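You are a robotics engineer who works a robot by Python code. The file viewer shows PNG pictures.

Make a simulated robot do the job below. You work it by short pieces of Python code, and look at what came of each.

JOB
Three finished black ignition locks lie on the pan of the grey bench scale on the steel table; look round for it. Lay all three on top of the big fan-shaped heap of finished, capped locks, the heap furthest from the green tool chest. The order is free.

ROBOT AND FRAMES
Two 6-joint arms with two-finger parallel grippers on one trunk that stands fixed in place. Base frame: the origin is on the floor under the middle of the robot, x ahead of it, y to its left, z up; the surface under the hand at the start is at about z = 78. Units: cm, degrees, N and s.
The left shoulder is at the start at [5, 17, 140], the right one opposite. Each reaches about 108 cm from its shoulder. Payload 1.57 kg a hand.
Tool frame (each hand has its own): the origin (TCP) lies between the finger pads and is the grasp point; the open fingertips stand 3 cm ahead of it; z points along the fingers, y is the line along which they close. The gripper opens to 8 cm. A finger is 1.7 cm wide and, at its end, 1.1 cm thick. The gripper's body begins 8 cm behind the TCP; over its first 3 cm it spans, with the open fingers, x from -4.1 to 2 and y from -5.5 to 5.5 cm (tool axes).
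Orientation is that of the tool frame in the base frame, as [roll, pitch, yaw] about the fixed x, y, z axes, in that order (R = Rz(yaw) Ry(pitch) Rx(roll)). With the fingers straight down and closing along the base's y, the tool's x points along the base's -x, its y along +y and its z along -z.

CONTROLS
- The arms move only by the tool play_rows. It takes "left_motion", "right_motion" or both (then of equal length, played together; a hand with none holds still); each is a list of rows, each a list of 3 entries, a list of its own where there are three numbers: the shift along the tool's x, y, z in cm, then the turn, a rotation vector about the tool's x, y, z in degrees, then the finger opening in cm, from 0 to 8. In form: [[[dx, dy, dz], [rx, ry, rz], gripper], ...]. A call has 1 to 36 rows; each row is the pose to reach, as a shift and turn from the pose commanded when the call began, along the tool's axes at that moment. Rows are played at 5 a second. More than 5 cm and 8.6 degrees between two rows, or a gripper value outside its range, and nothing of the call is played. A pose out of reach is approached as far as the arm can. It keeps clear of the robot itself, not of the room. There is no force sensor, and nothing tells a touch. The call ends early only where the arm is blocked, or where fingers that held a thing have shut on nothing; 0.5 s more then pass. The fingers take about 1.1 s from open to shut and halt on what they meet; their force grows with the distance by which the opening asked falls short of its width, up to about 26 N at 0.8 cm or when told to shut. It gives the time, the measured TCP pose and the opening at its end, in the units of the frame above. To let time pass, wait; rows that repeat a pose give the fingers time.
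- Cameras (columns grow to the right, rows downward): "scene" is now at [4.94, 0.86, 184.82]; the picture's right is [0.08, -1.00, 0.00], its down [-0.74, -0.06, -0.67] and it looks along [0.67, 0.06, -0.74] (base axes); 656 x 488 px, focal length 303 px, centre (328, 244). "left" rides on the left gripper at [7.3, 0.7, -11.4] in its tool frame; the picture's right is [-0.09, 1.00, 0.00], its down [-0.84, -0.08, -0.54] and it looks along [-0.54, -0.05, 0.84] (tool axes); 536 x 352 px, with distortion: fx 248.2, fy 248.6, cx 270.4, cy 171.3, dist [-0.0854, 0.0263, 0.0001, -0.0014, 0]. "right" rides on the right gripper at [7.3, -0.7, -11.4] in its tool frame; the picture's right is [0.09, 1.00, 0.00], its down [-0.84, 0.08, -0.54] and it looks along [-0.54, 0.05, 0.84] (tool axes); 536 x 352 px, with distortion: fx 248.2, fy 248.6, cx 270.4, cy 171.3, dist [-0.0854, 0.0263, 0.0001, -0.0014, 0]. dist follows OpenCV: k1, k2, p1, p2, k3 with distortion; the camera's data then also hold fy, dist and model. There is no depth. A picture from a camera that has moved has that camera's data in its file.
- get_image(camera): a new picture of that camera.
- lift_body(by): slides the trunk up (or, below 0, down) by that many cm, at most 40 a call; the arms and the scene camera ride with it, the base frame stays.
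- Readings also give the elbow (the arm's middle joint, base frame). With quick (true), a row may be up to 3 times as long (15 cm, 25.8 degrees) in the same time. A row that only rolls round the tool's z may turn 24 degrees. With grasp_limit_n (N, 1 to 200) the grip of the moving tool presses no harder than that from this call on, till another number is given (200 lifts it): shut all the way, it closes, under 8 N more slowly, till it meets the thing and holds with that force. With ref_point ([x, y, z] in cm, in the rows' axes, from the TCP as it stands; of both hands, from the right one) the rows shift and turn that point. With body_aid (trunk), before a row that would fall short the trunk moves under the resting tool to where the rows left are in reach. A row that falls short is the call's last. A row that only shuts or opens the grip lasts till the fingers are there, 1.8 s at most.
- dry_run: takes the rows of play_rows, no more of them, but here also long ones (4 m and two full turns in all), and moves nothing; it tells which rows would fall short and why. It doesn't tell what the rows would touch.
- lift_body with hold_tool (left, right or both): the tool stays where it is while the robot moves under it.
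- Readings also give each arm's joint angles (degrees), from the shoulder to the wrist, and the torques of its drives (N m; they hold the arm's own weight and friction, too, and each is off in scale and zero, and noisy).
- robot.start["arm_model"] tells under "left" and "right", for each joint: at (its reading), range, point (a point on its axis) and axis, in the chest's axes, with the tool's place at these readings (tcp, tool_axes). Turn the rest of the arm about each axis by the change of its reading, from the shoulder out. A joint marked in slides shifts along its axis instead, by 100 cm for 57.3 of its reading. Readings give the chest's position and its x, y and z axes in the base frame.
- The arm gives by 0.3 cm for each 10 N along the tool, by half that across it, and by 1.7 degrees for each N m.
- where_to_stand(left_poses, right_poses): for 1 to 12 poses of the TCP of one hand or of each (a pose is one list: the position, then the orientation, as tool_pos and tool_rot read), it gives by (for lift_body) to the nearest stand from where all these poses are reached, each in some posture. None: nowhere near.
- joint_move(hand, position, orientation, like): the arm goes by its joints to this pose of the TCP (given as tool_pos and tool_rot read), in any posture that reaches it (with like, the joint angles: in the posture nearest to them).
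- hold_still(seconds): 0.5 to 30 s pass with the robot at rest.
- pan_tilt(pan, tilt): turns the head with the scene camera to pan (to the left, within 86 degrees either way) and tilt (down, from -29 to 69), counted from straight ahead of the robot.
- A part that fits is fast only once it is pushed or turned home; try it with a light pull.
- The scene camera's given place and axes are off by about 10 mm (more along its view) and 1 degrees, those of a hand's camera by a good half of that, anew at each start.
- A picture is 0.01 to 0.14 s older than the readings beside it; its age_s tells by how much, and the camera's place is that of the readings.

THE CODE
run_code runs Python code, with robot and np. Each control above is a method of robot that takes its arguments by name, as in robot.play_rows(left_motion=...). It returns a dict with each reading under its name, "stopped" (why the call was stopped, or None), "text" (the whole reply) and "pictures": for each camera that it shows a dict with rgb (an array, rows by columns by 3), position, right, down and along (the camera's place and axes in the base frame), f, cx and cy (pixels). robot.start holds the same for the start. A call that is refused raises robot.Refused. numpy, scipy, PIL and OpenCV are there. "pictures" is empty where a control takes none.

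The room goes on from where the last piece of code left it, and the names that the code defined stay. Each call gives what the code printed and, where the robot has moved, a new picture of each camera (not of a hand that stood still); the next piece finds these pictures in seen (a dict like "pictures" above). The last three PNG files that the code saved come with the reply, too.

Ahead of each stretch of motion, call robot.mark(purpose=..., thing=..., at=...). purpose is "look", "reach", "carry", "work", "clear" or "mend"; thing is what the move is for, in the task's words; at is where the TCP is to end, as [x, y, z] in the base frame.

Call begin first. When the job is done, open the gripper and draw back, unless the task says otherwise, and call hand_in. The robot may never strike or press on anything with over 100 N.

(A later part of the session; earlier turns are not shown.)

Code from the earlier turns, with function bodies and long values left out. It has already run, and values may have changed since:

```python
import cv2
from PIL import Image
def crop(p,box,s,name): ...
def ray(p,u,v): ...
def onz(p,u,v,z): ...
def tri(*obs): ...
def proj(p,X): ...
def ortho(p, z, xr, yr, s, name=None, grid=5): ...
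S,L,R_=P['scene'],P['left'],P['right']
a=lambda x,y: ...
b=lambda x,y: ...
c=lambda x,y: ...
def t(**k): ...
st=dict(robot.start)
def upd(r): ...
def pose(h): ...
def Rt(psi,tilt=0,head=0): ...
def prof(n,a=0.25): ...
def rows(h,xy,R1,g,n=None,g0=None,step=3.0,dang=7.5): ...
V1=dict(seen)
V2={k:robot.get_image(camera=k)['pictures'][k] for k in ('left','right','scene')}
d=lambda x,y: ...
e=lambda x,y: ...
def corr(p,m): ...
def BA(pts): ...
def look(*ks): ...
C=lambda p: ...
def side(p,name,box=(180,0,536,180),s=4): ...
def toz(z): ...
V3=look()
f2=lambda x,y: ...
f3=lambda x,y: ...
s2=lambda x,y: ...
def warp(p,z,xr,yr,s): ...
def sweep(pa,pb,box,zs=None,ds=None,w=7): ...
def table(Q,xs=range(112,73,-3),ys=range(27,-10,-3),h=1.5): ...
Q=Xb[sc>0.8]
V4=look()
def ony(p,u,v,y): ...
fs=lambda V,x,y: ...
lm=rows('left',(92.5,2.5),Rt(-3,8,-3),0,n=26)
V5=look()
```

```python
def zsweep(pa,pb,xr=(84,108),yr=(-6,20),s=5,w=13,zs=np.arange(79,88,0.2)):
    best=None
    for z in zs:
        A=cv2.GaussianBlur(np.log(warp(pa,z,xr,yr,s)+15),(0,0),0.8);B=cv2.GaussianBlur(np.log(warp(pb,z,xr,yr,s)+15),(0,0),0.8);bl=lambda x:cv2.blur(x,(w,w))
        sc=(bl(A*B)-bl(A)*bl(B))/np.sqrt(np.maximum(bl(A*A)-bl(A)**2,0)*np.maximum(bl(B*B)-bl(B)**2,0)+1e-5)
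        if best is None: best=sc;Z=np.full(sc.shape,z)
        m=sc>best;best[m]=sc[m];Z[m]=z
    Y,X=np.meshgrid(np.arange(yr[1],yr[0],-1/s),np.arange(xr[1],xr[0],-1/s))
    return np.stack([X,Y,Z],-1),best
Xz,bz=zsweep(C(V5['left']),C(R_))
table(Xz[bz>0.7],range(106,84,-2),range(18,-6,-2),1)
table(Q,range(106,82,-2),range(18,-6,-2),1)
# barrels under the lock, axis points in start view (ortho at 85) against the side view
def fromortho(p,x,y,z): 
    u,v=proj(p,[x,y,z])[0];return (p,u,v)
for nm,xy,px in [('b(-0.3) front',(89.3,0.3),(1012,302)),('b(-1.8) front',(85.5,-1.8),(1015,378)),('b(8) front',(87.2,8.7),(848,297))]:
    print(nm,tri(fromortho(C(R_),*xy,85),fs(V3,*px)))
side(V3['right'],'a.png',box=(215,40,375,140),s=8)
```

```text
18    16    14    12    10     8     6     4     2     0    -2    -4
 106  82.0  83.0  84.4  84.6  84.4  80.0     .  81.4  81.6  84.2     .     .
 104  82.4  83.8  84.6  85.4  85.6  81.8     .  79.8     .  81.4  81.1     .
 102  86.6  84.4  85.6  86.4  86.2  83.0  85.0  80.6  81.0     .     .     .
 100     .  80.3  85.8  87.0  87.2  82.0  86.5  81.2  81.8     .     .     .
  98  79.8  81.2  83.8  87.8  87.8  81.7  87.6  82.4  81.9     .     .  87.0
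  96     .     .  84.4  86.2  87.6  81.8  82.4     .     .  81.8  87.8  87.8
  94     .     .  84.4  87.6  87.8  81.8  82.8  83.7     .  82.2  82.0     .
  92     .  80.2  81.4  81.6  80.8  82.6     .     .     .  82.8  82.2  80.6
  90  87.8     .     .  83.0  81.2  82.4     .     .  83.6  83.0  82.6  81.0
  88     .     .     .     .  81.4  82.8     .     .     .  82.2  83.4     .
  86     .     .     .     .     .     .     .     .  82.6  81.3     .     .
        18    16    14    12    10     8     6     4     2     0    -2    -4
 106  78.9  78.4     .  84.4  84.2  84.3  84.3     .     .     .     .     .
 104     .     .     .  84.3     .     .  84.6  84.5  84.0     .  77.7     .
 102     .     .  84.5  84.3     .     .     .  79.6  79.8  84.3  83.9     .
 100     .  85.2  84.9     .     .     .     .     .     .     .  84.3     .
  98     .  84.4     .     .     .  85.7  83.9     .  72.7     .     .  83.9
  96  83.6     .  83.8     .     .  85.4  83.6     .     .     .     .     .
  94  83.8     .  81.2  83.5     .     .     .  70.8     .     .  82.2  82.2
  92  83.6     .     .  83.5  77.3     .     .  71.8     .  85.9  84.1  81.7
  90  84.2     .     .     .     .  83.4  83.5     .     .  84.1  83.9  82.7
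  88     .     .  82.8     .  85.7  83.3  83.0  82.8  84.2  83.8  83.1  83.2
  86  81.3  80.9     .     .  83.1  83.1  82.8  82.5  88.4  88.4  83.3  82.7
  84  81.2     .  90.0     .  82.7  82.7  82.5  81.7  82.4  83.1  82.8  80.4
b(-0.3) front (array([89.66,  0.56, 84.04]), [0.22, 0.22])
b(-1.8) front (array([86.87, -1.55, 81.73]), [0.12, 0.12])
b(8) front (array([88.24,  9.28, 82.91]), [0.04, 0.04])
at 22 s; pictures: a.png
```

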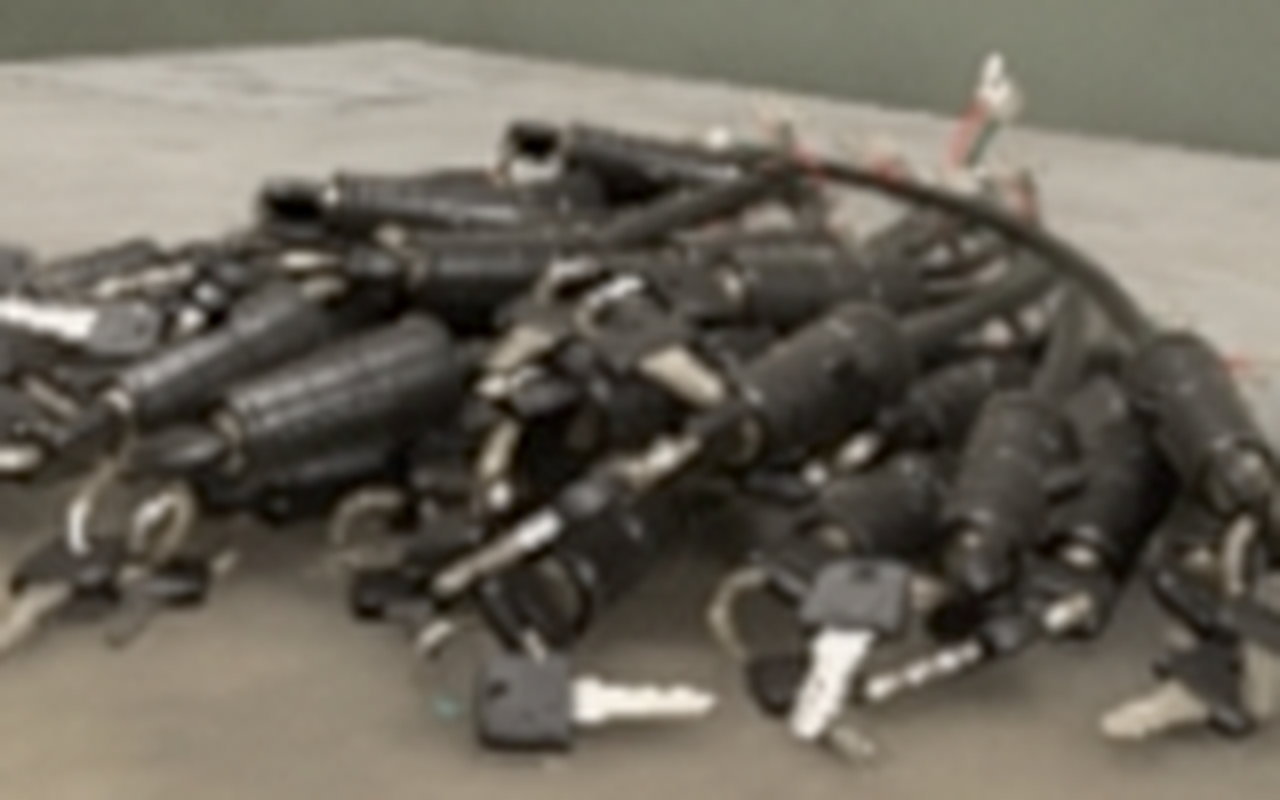

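```python
toz(88.1)
V6=look()
side(V6['right'],'b.png',box=(215,30,375,130),s=8)
crop(V6['left'],(100,0,440,270),4,'a.png')
Xz,bz=zsweep(C(V5['left']),C(V6['left']),s=8,w=13,zs=np.arange(79,88,0.1))
QL=Xz[bz>0.88]
table(QL,range(106,84,-2),range(18,-6,-2),1)
```

```text
stopped: None t 23.0
  left_tool_pos [92.5, 2.41, 88.08]
  left_tool_rot [-180.0, 8.1, 177.3]
  left_width 2.19
  left_joint angles [-9.6, 0.0, 13.0, 13.0, -0.9, -82.0, 6.8]
  left_joint torques [-0.33, 0.01, -0.1, -0.1, 0.04, 0.18, -0.01]
  right_tool_pos [63.89, -16.24, 99.01]
  chest position [0.14, -0.04, 109.92]
        18    16    14    12    10     8     6     4     2     0    -2    -4
 106  81.2  83.1  83.4  84.0  84.0     .     .  79.9     .     .  83.3  82.4
 104     .  84.0  84.2  83.9  83.7  79.7     .  80.9  81.2  87.0  84.9  83.1
 102     .     .  84.4  84.1  84.1  81.3     .  80.7  81.8  87.8  86.5  82.9
 100     .     .  84.5  82.4  83.5  82.2     .  83.6  85.4  87.9  87.9     .
  98  81.6     .  83.4  83.4  83.4  82.9  84.0  87.3  86.6     .     .     .
  96  82.0  82.8  83.8  83.7  82.9  83.8  87.2  87.9  82.8     .  82.2  82.1
  94  82.0     .  84.0  83.9  83.0     .     .     .  84.7     .  82.1  81.8
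  92  82.6  84.3  84.4  83.5  84.0     .     .     .  86.4     .  82.7  82.0
  90  81.5  82.3  81.7  83.7  84.2  84.7     .     .     .  84.3  83.8  82.2
  88     .  82.6  81.1  82.0  84.1  84.7     .     .  86.0  84.2  83.5  81.2
  86     .     .     .     .     .     .     .     .     .  85.0  83.2  81.0
at 23 s; pictures: scene, right, left, b.png, a.png
```

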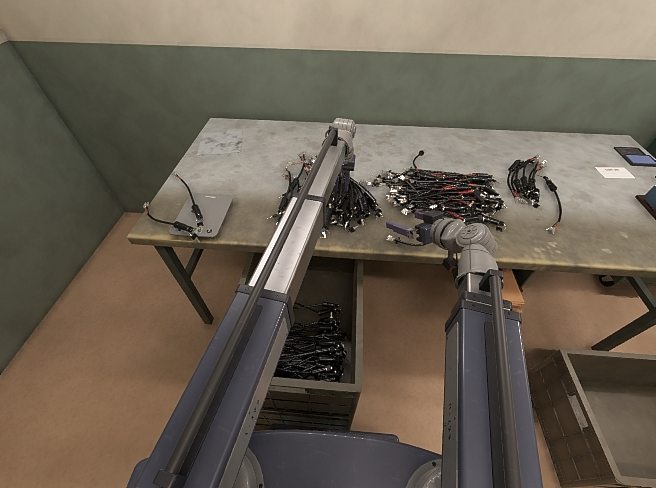

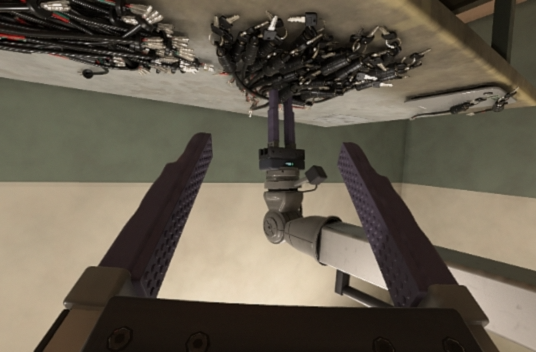

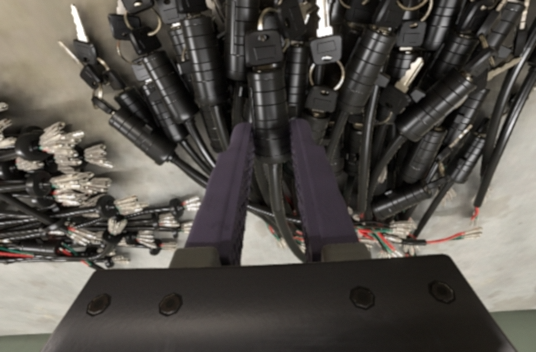

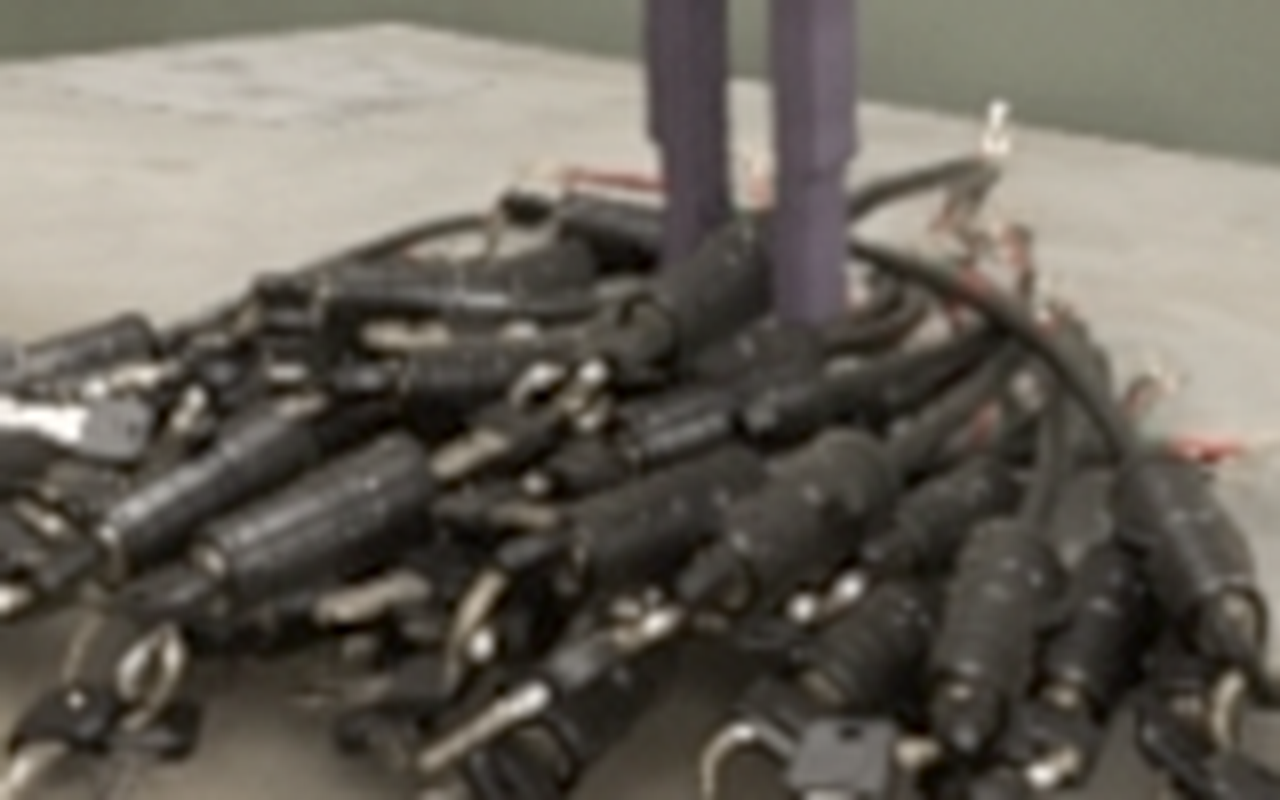

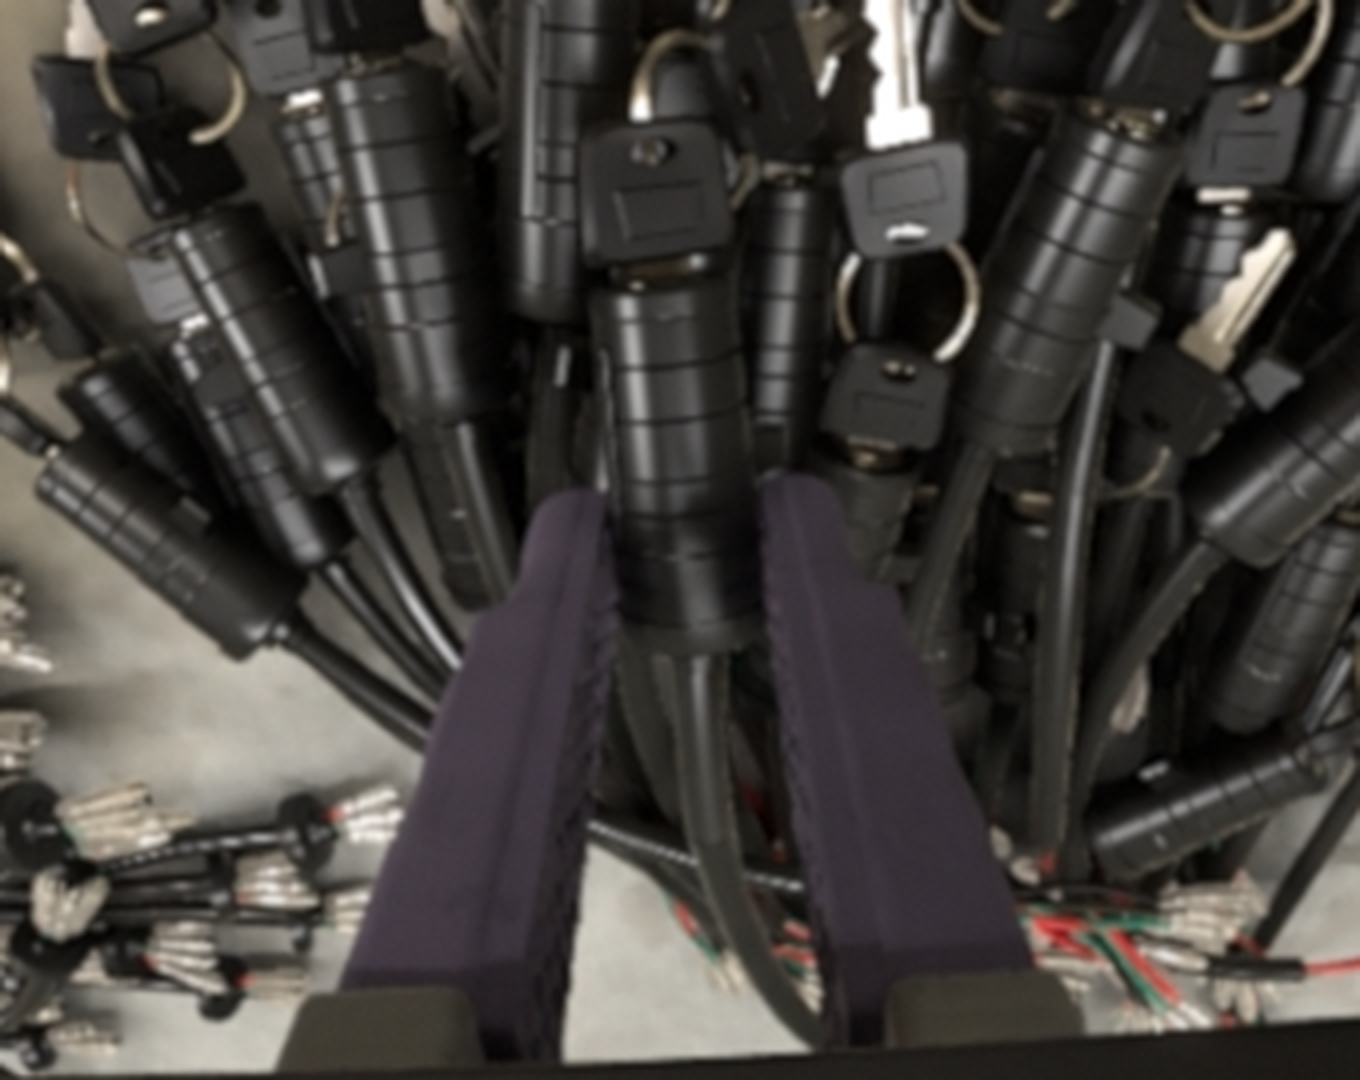

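```python
A1=ortho(C(R_),83.5,(72,104),(-10,16),24)
A2=ortho(C(V6['left']),83.5,(72,104),(-10,16),24)
Image.fromarray(np.hstack([A1,A2])).save('a.png')
A1=ortho(C(V4['scene']),83,(72,104),(-10,16),20)
A2=ortho(C(V5['scene']),83,(72,104),(-10,16),20)
A3=ortho(C(V6['scene']),83,(72,104),(-10,16),20)
Image.fromarray(np.hstack([A1,A2,A3])).save('b.png')
def sidec(p,X=(88,2,83),w=60,h=38,s=6):
    u,v=proj(C(p),X)[0].round().astype(int);im=np.pad(p['rgb'],((60,0),(0,0),(0,0)))[v+60-h:v+60+h,u-w:u+w][::-1,::-1]
    im=(255*(im/255.)**0.6).astype(np.uint8);return cv2.resize(im,None,fx=s,fy=s,interpolation=cv2.INTER_LANCZOS4)
Image.fromarray(np.vstack([np.hstack([sidec(V2['right']),sidec(V3['right'])]),np.hstack([sidec(V5['right']),sidec(V6['right'])])])).save('c.png')
```

```text
at 23 s; pictures: a.png, b.png, c.png
```

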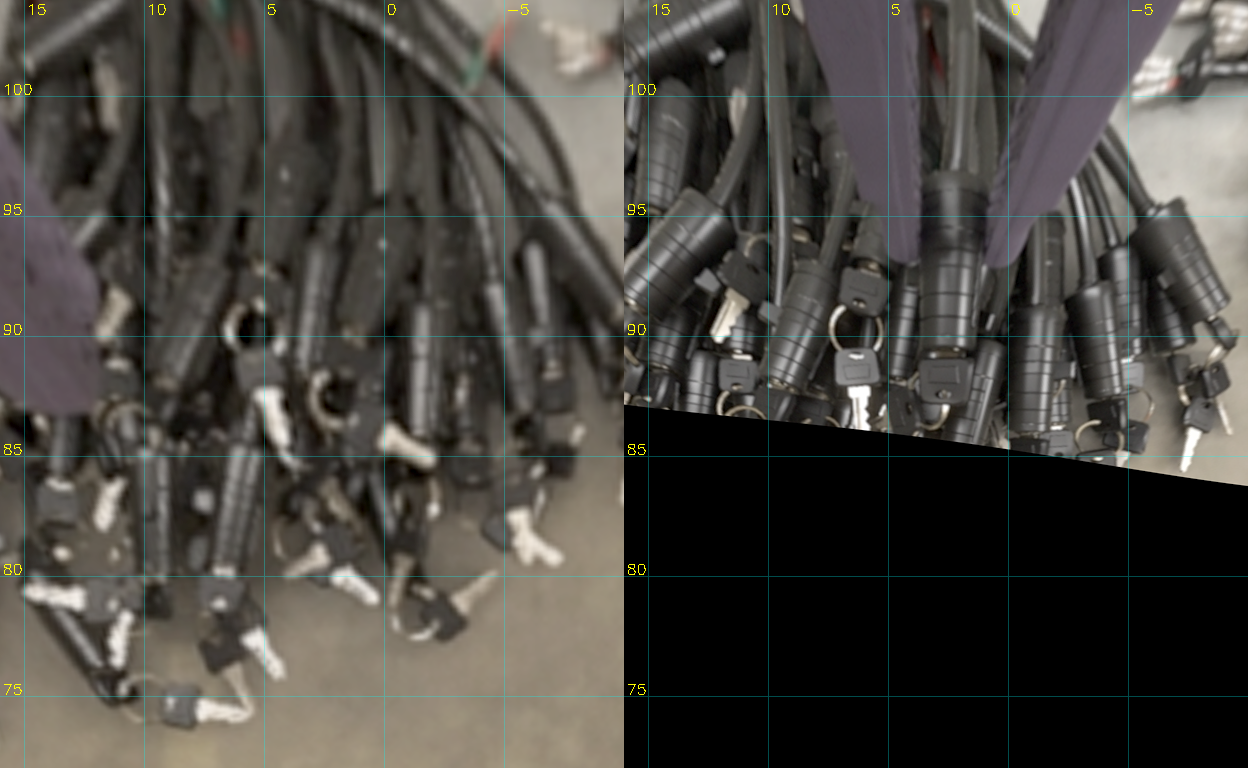

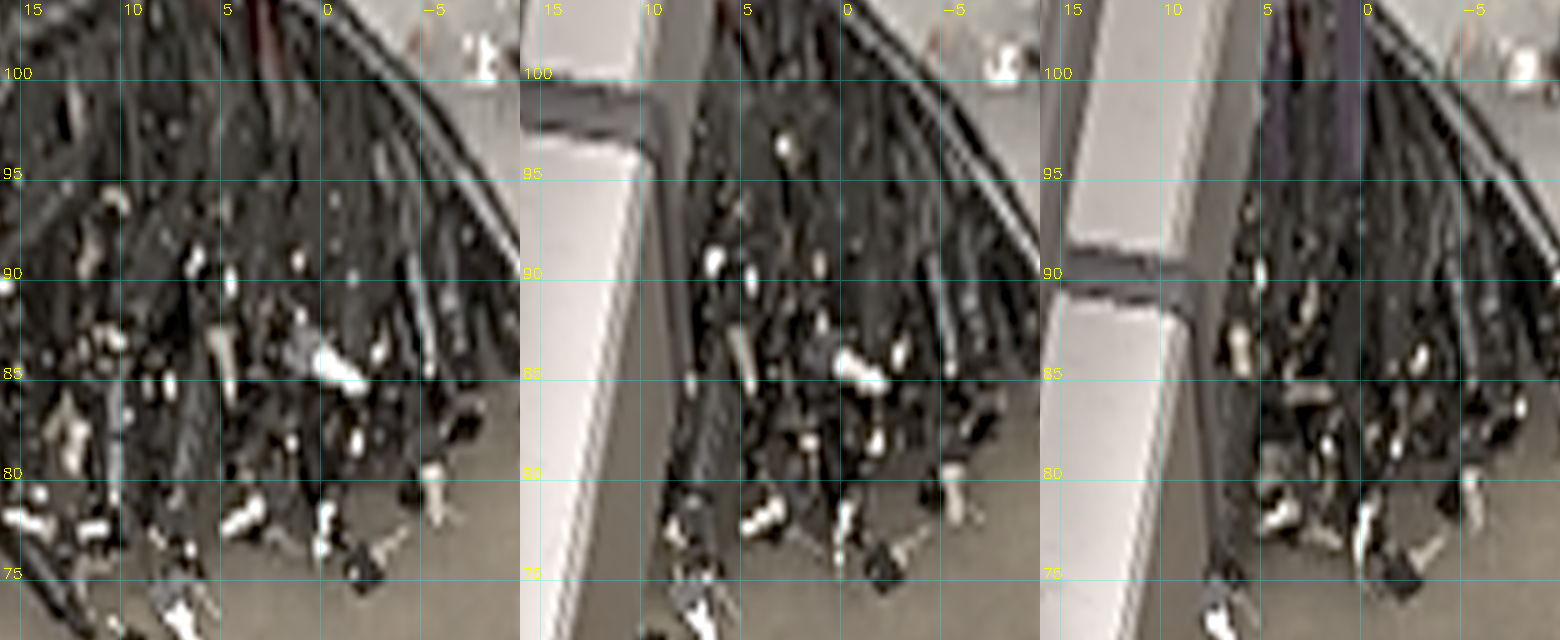

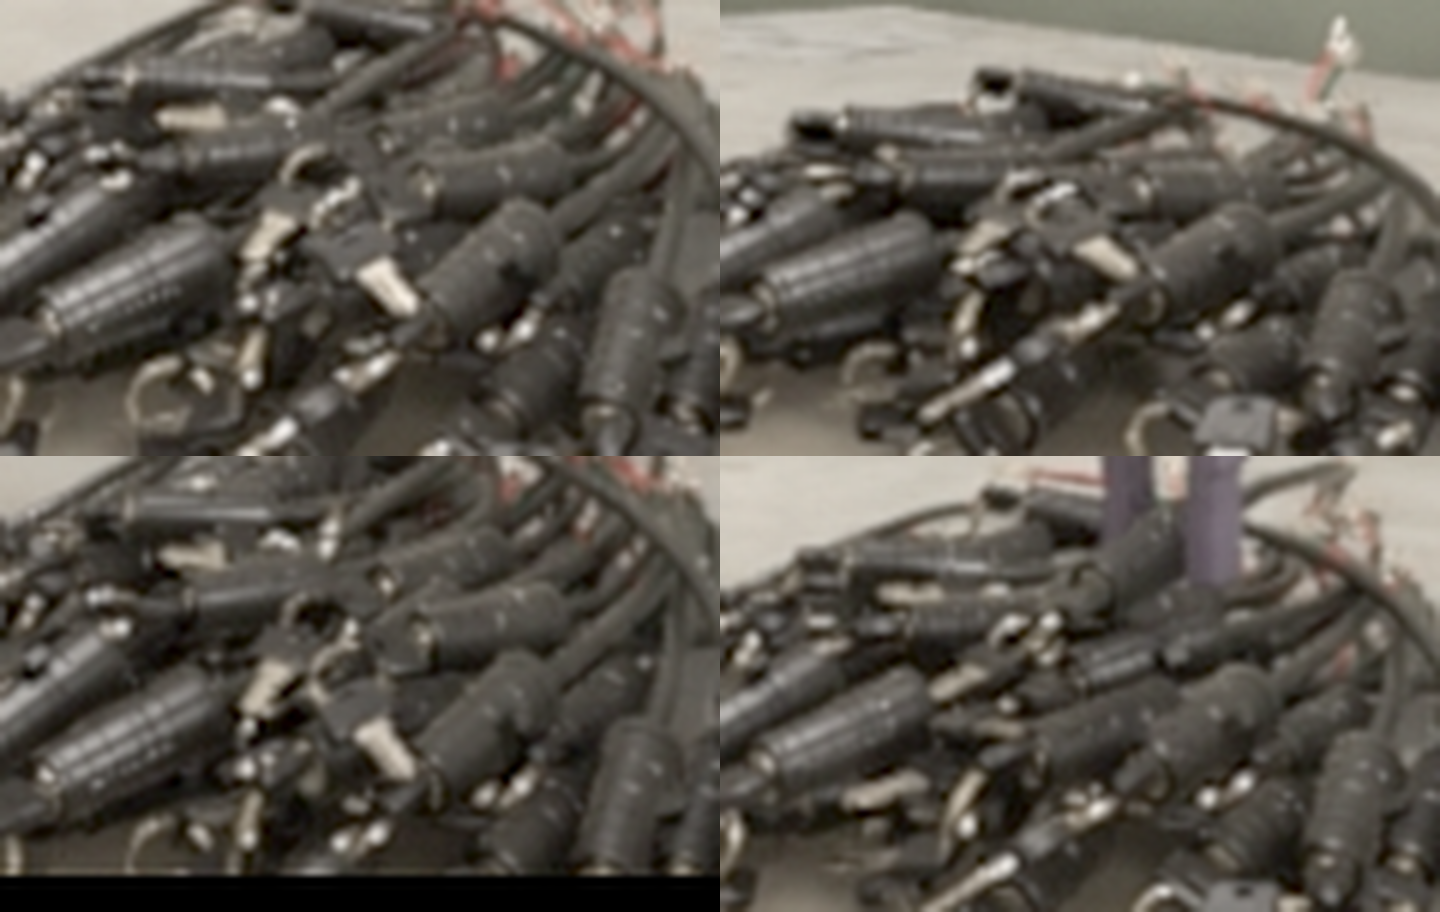

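```python
def sc_(p,x,y,X=(88,2,83),w=60,h=38,s=6):
    u,v=proj(C(p),X)[0].round().astype(int);return (C(p),u+w-1-(x/s-.5),v+h-1-(y/s-.5))
e6=lambda x,y:(C(V6['left']),100+x/4-.5,y/4-.5)
print('front before',tri(sc_(V2['right'],428,186),sc_(V3['right'],415,190),sc_(V5['right'],430,192),fromortho(C(R_),90.0,0.9,83.5)))
print('rear before',tri(sc_(V2['right'],563,160),sc_(V3['right'],560,185),sc_(V5['right'],562,152),fromortho(C(R_),95.5,0,83.5)))
print('rear after',tri(sc_(V6['right'],455,245),e6(552,320)))
for y in (1,1.5,2,2.5): print('front after',ony(*sc_(V6['right'],325,310),y))
print('nbr rear',tri(sc_(V6['right'],545,225),e6(455,420)),'front',tri(sc_(V6['right'],440,305),e6(380,68)))
print('nbr front before',tri(sc_(V2['right'],430,320),sc_(V3['right'],435,298),sc_(V5['right'],435,310),fromortho(C(R_),86.2,-1.9,83.5)))
def cropg(p,box,s,name,g=0.55):
    im=p['rgb'][box[1]:box[3],box[0]:box[2]];im=(255*(im/255.)**g).astype(np.uint8)
    Image.fromarray(cv2.resize(im,None,fx=s,fy=s,interpolation=cv2.INTER_LANCZOS4)).save(name)
cropg(V5['left'],(160,0,380,180),6,'a.png');cropg(V6['left'],(160,0,380,180),6,'b.png');cropg(R_,(220,60,360,240),7,'c.png')
```

```text
front before (array([89.73,  0.91, 83.85]), [0.05, 0.29, 0.2, 0.09])
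rear before (array([95.88, -0.18, 83.13]), [0.1, 0.17, 0.12, 0.25])
rear after (array([90.41,  0.39, 82.16]), [0.17, 0.17])
front after [85.3  1.  81.7]
front after [86.   1.5 81.3]
front after [86.6  2.  81. ]
front after [87.3  2.5 80.7]
nbr rear (array([91.82, -1.71, 82.8 ]), [0.31, 0.31]) front (array([86.39, -1.56, 82.06]), [0.38, 0.38])
nbr front before (array([86.76, -1.65, 82.04]), [0.26, 0.14, 0.32, 0.21])
at 23 s; pictures: a.png, b.png, c.png
```

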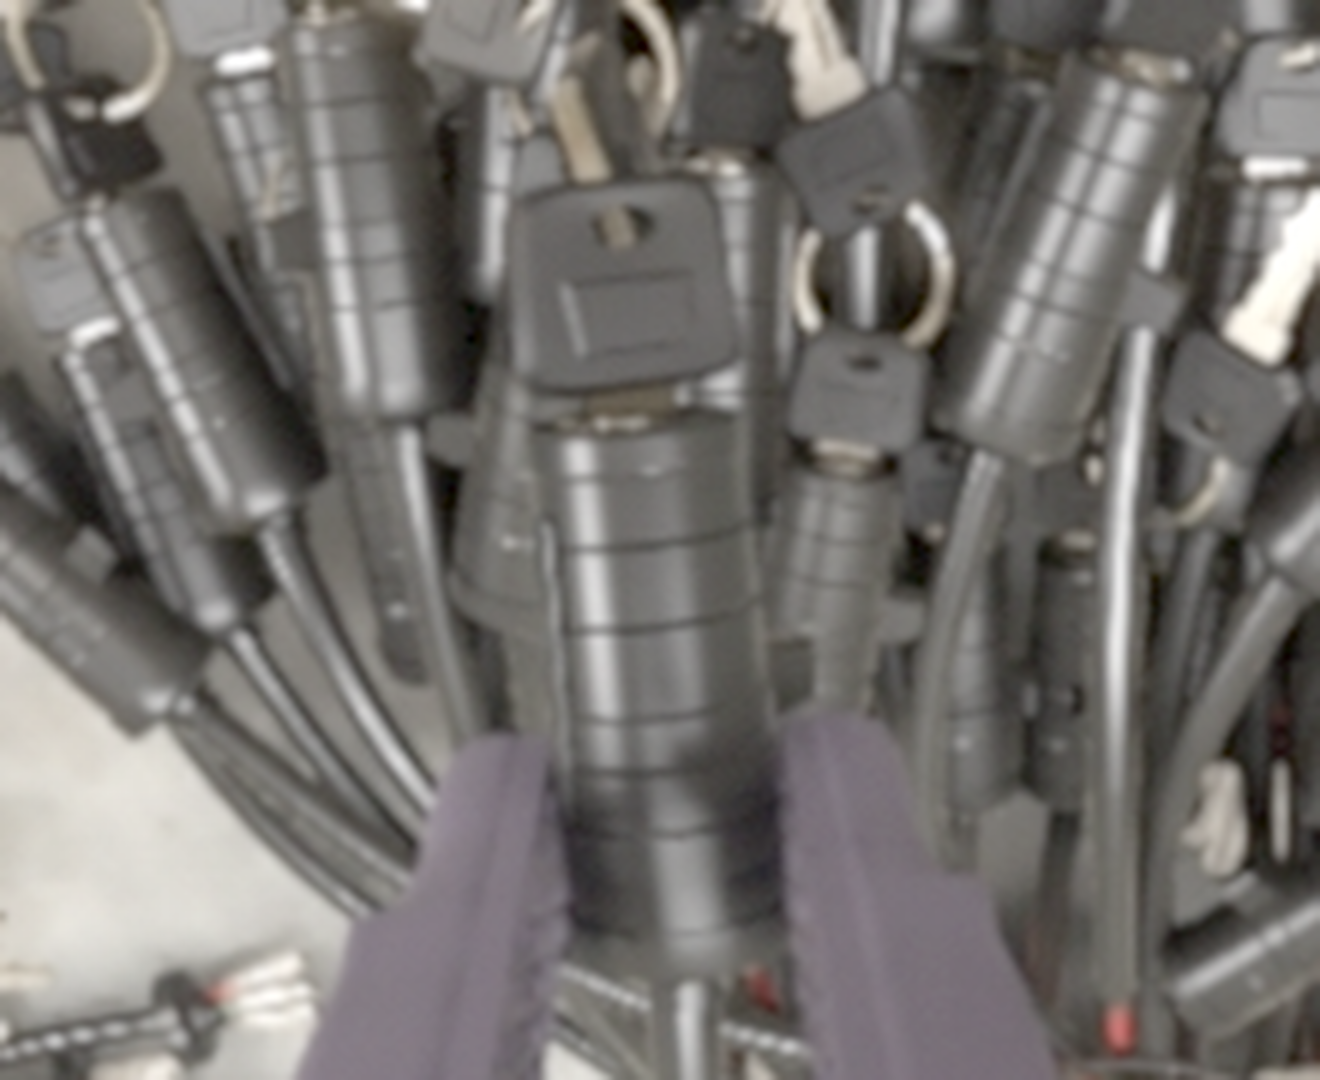

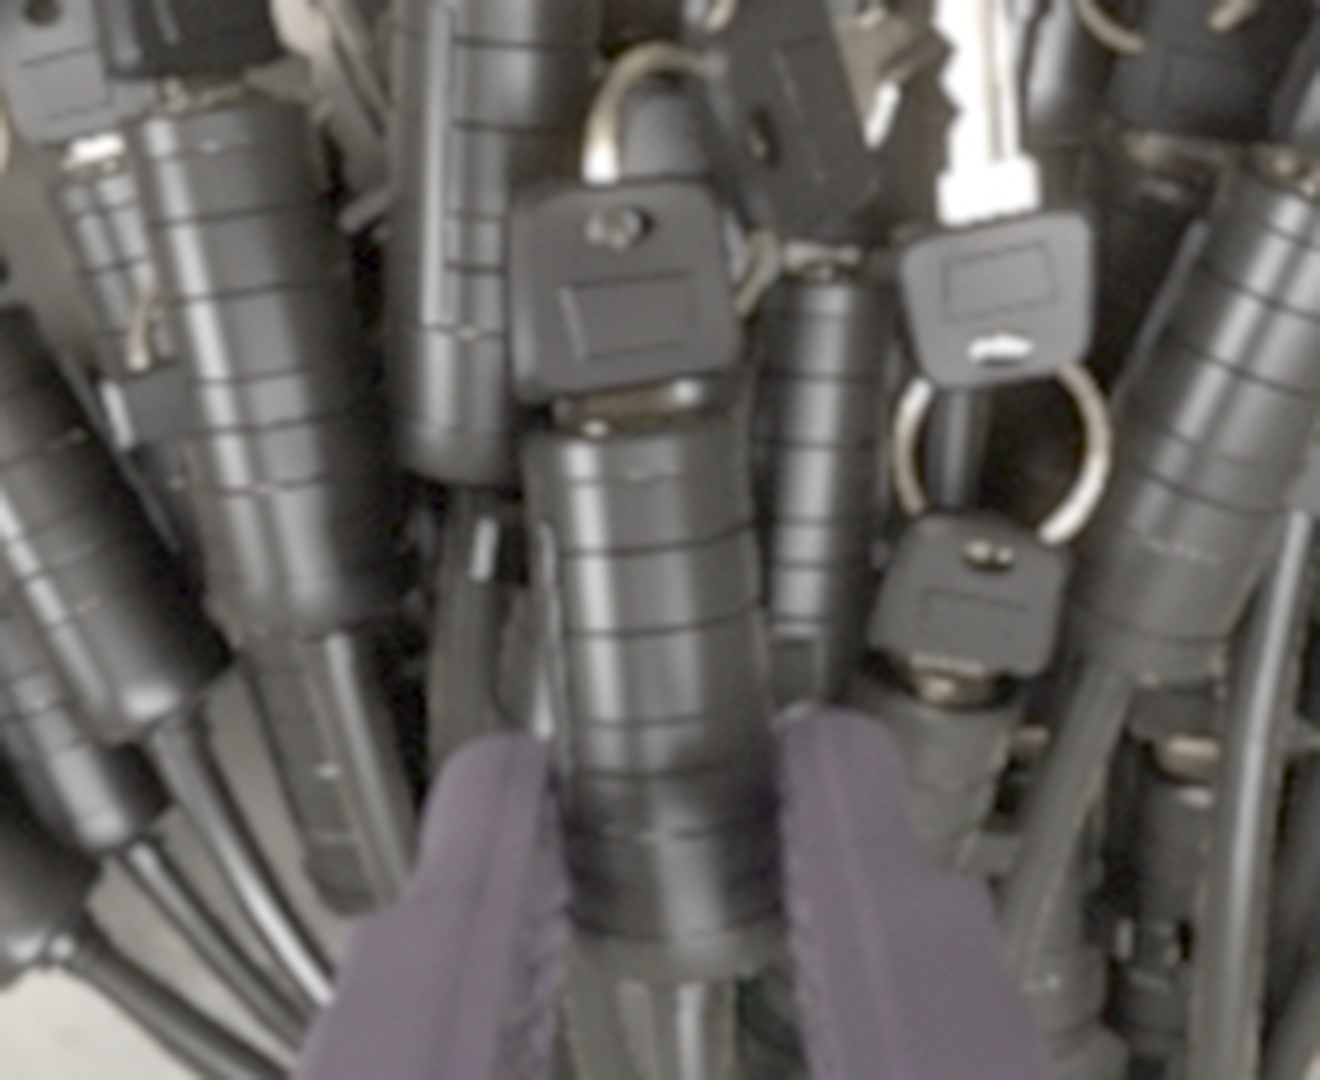

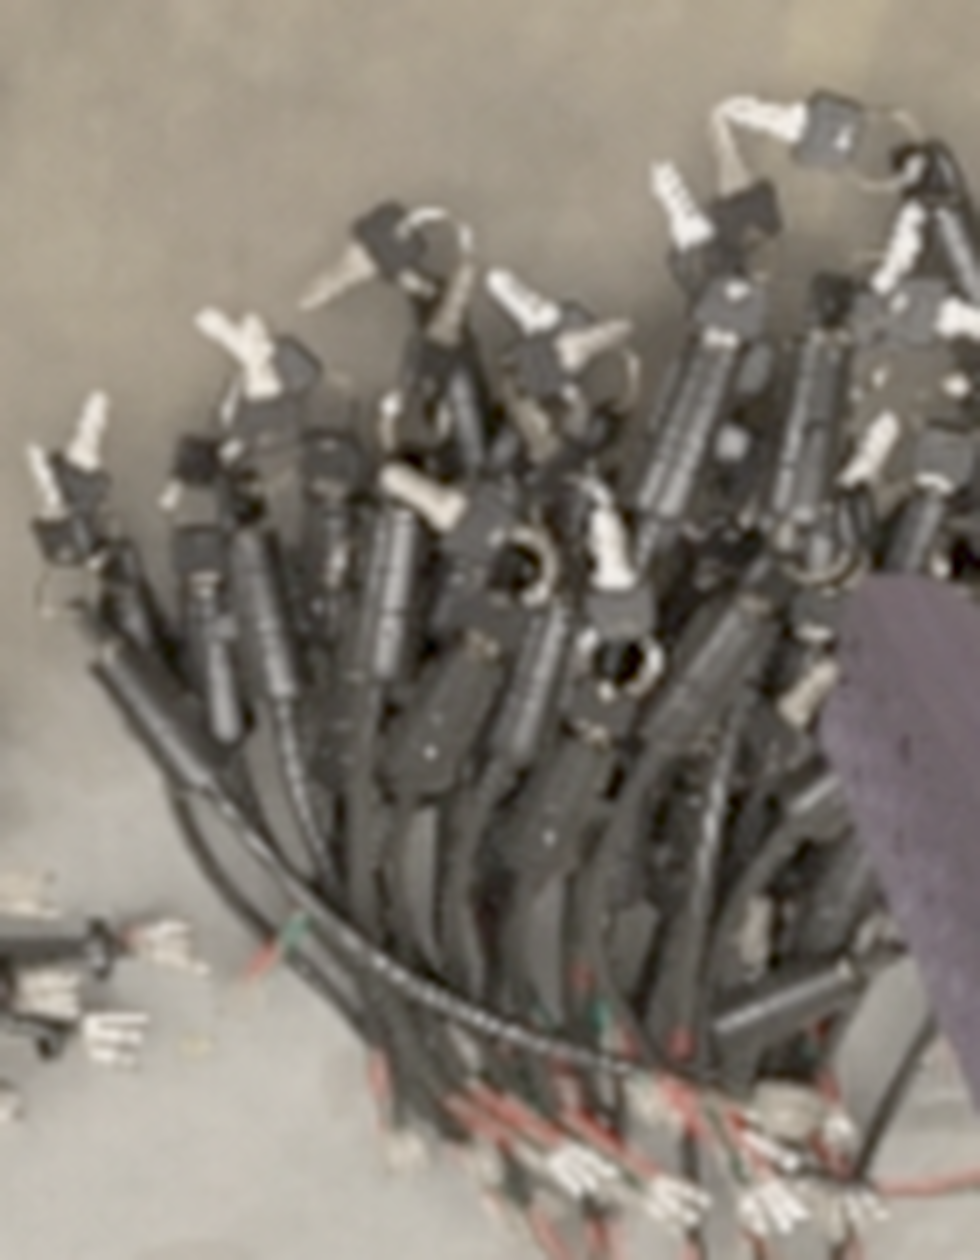

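```python
X=np.array([90.41,0.39,82.16])
print((proj(C(V5['left']),X)[0]+.5-[160,0])*6,(proj(C(V6['left']),X)[0]+.5-[160,0])*6,(proj(C(R_),X)[0]+.5-[220,60])*7)
g5=lambda x,y:(C(V5['left']),160+x/6-.5,y/6-.5);g6=lambda x,y:(C(V6['left']),160+x/6-.5,y/6-.5)
print('hl end',tri(g5(488,298),g6(460,470)))
print('nbr',tri(g5(390,405),g6(310,600)),'left1 front',tri(g5(725,165),g6(822,262)),'left2 front',tri(g5(848,458),g6(942,686)),'left3 front',tri(g5(1150,68),g6(1290,165)))
def sidem(p,pts_):
    im=sidec(p,w=45,h=28,s=8).copy();u,v=proj(C(p),(88,2,83))[0].round().astype(int)
    for X in pts_:
        a_,b_=proj(C(p),X)[0];cv2.circle(im,(int((u+44-a_+.5)*8),int((v+27-b_+.5)*8)),4,(0,255,0),1)
    return im
pp=[(90.41,0.39,82.16),(85.3,1,81.7),(89.73,0.91,83.85),(95.88,-.18,83.13)]
Image.fromarray(np.vstack([np.hstack([sidem(V2['right'],pp),sidem(V3['right'],pp)]),np.hstack([sidem(V5['right'],pp),sidem(V6['right'],pp)])])).save('c.png')
```

```text
[508.37282508 326.34333323] [459.63085721 491.68290768] [450.04140946 633.96158316]
hl end (array([89.81,  0.45, 83.01]), [0.17, 0.17])
nbr (array([91.09, -1.47, 82.99]), [0.04, 0.04]) left1 front (array([87.52,  4.1 , 86.94]), [0.35, 0.35]) left2 front (array([91.85,  5.26, 85.5 ]), [0.14, 0.14]) left3 front (array([88.66, 10.69, 79.18]), [0.1, 0.1])
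at 23 s; pictures: c.png
```

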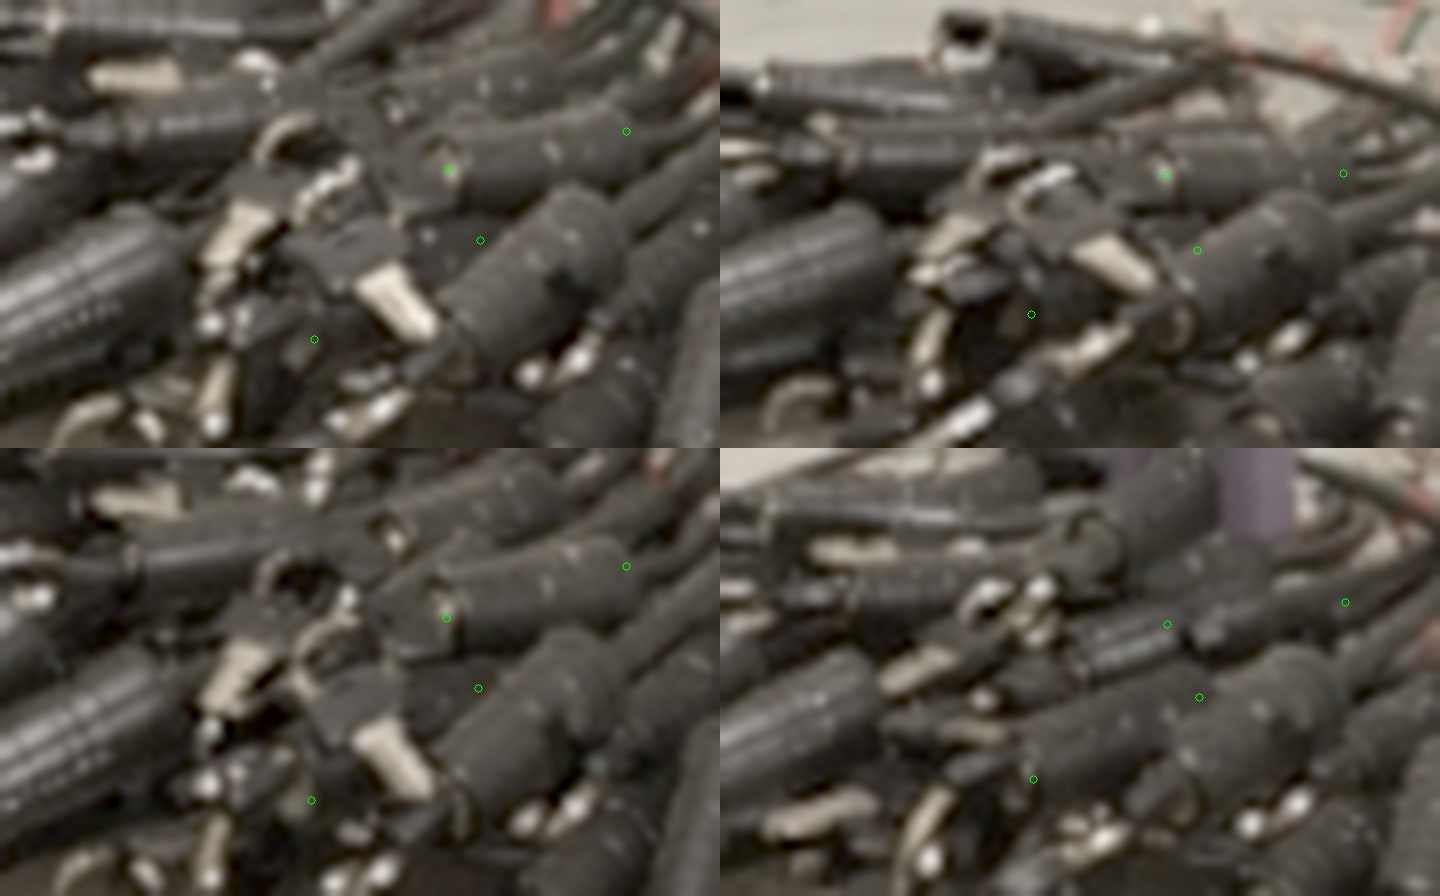

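```python
s8=lambda V,x,y:sc_(V['right'],x,y,w=45,h=28,s=8)
print('key head under',tri(s8(V6,312,240),g6(660,150)))
for y in (1.8,2.2,2.6): print(ony(*s8(V6,358,220),y),ony(*s8(V6,570,165),y-1))
print('left2 spare key',tri(s8(V6,225,208),g6(990,215)))
print('held front',tri(s8(V6,385,92),g6(630,420)))
```

```text
key head under (array([87.28,  2.99, 82.54]), [0.23, 0.23])
[87.7  1.8 83.2] [94.9  0.8 82.9]
[88.2  2.2 82.9] [95.6  1.2 82.6]
[88.8  2.6 82.7] [96.3  1.6 82.4]
left2 spare key (array([88.34,  6.32, 82.2 ]), [0.19, 0.19])
held front (array([88.93,  2.47, 85.52]), [0.25, 0.25])
at 23 s; pictures: none, as the robot has not moved
```

```python
robot.mark(purpose='carry',thing='first black ignition lock to the top of the fan-shaped heap',at=[92.5,2.4,87.35])
toz(87.35)
robot.mark(purpose='clear',thing='first black ignition lock on the heap',at=[92.5,2.4,92.5])
Z3=[0,0,0]
upd(robot.play_rows(left_motion=[[Z3,Z3,2.6],[Z3,Z3,3.6]]))
V7=look()
side(V7['right'],'b.png',box=(215,30,375,130),s=8)
cropg(V7['left'],(160,0,380,180),6,'a.png')
```

```text
stopped: None t 23.9
  left_tool_pos [92.49, 2.45, 87.32]
  left_tool_rot [-179.9, 7.9, 177.2]
  left_width 2.19
  left_joint angles [-9.6, 0.0, 13.0, 13.0, -0.8, -82.1, 6.9]
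  left_joint torques [0.52, 0.01, -0.38, -0.48, -0.09, 0.06, 0.0]
  right_tool_pos [63.82, -16.11, 98.14]
  chest position [0.12, -0.14, 109.19]
stopped: None t 25.8
  left_tool_pos [92.42, 2.53, 87.35]
  left_tool_rot [-180.0, 7.9, 177.2]
  left_width 3.6
  left_joint angles [-9.6, 0.0, 13.0, 13.0, -0.9, -82.2, 6.9]
  left_joint torques [0.13, 0.01, -0.21, -0.22, 0.01, 0.11, -0.04]
  right_tool_pos [63.82, -16.12, 98.14]
  chest position [0.13, -0.13, 109.18]
at 26 s; pictures: scene, right, left, b.png, a.png
```

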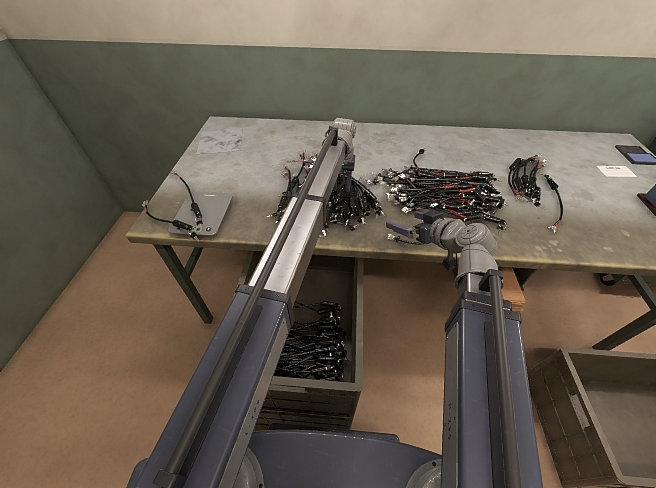

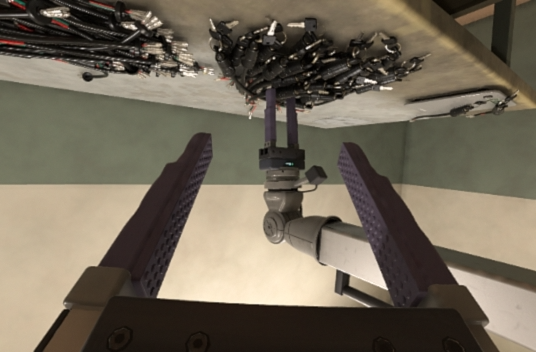

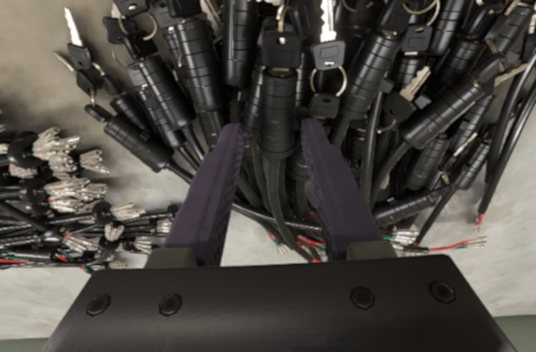

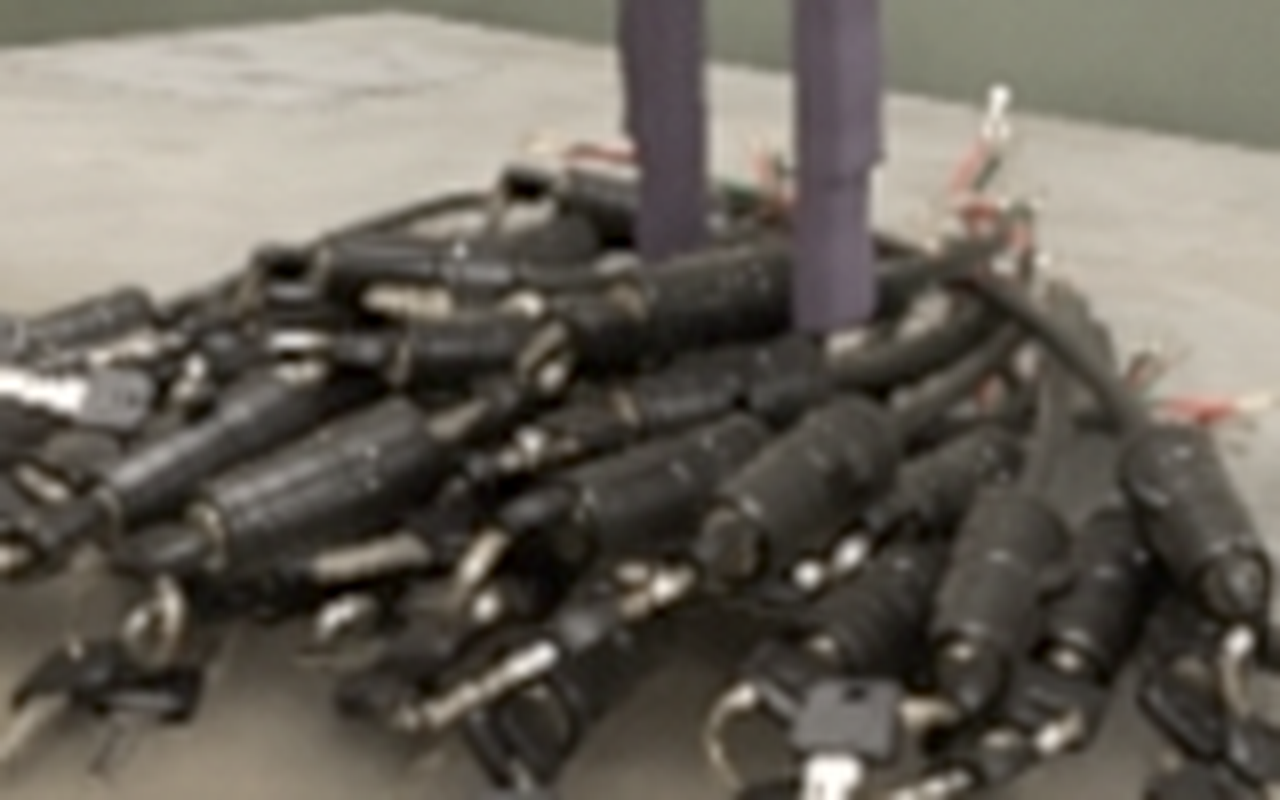

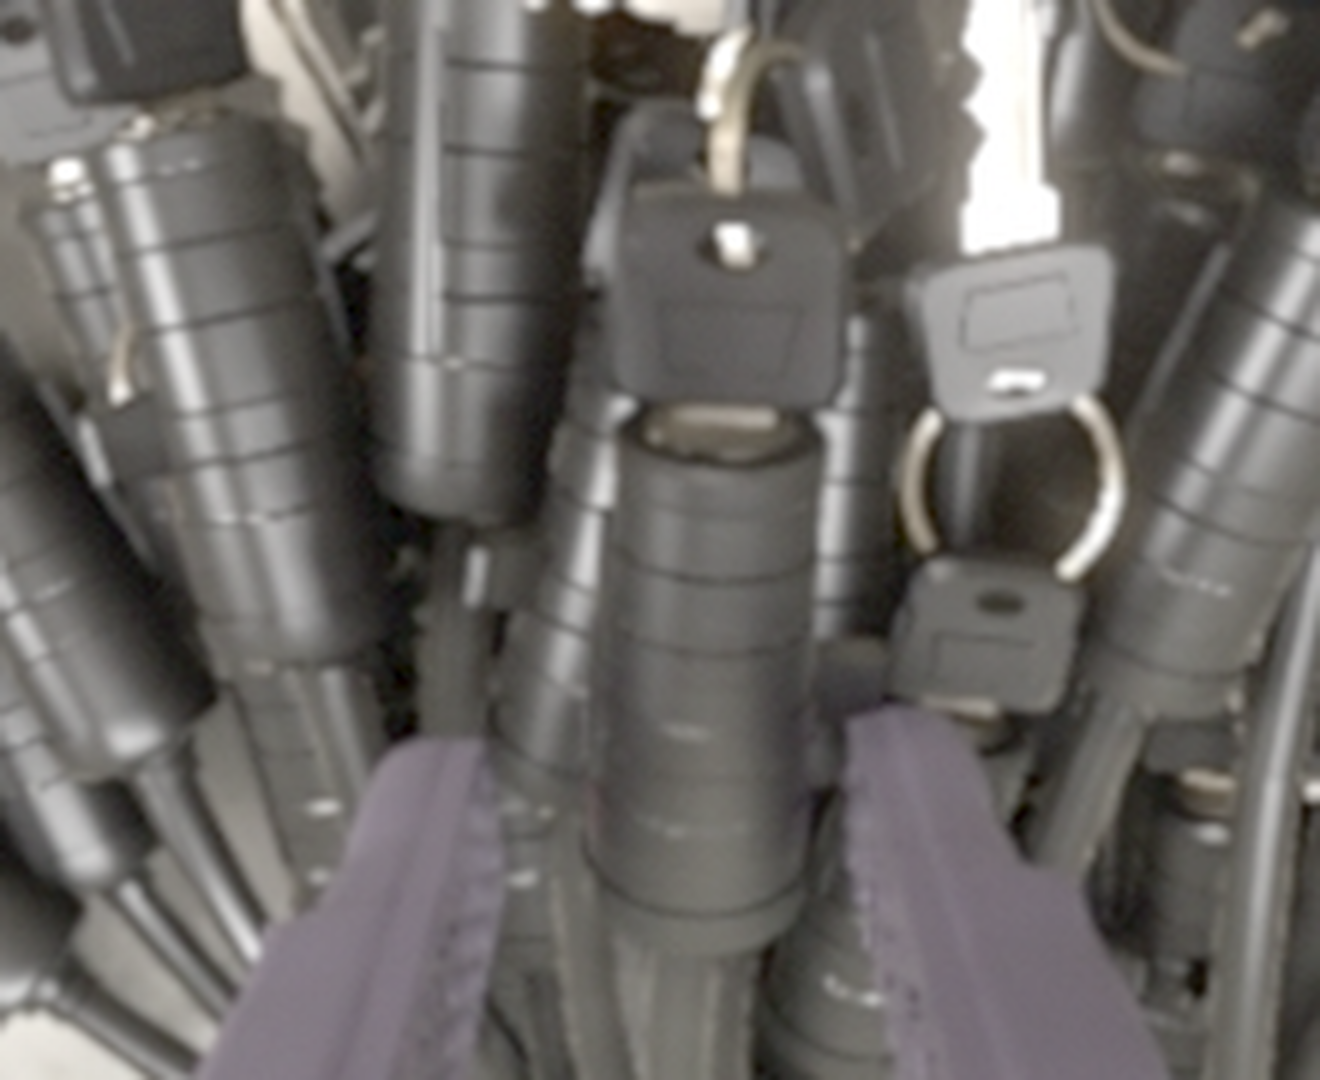

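```python
toz(91.5)
V8=look()
robot.mark(purpose='reach',thing='second black ignition lock on the scale',at=[83.1,54.3,83.25])
upd(robot.play_rows(left_motion=rows('left',(83.05,54.3),Rt(33.5),5,g0=3.6,step=4.2)))
V9=look()
ortho(C(V8['left']),83.5,(82,116),(-10,24),30,'a.png')
ortho(C(V9['left']),81.1,(72,96),(44,68),40,'b.png')
ortho(C(V1['left']),81.1,(66,106),(44,84),24,'c.png')
```

```text
stopped: None t 28.6
  left_tool_pos [92.34, 2.55, 91.41]
  left_tool_rot [-180.0, 7.9, 177.2]
  left_width 3.6
  left_joint angles [-9.6, 0.0, 13.0, 13.0, -0.9, -82.2, 6.9]
  left_joint torques [-0.1, 0.0, -0.18, -0.18, 0.05, 0.21, -0.03]
  right_tool_pos [63.93, -16.13, 102.18]
  chest position [0.03, -0.06, 113.44]
stopped: None t 31.3
  left_tool_pos [86.91, 33.76, 91.27]
  left_tool_rot [-179.5, 3.4, -161.3]
  left_width 4.37
  left_joint angles [11.7, 0.0, 12.1, 12.1, 0.1, -86.6, 7.0]
  left_joint torques [0.31, 0.0, 0.23, 0.3, 0.07, -0.07, 0.04]
  right_tool_pos [63.92, -16.1, 102.2]
  chest position [0.02, -0.02, 113.44]
at 31 s; pictures: scene, right, left, a.png, b.png, c.png
```

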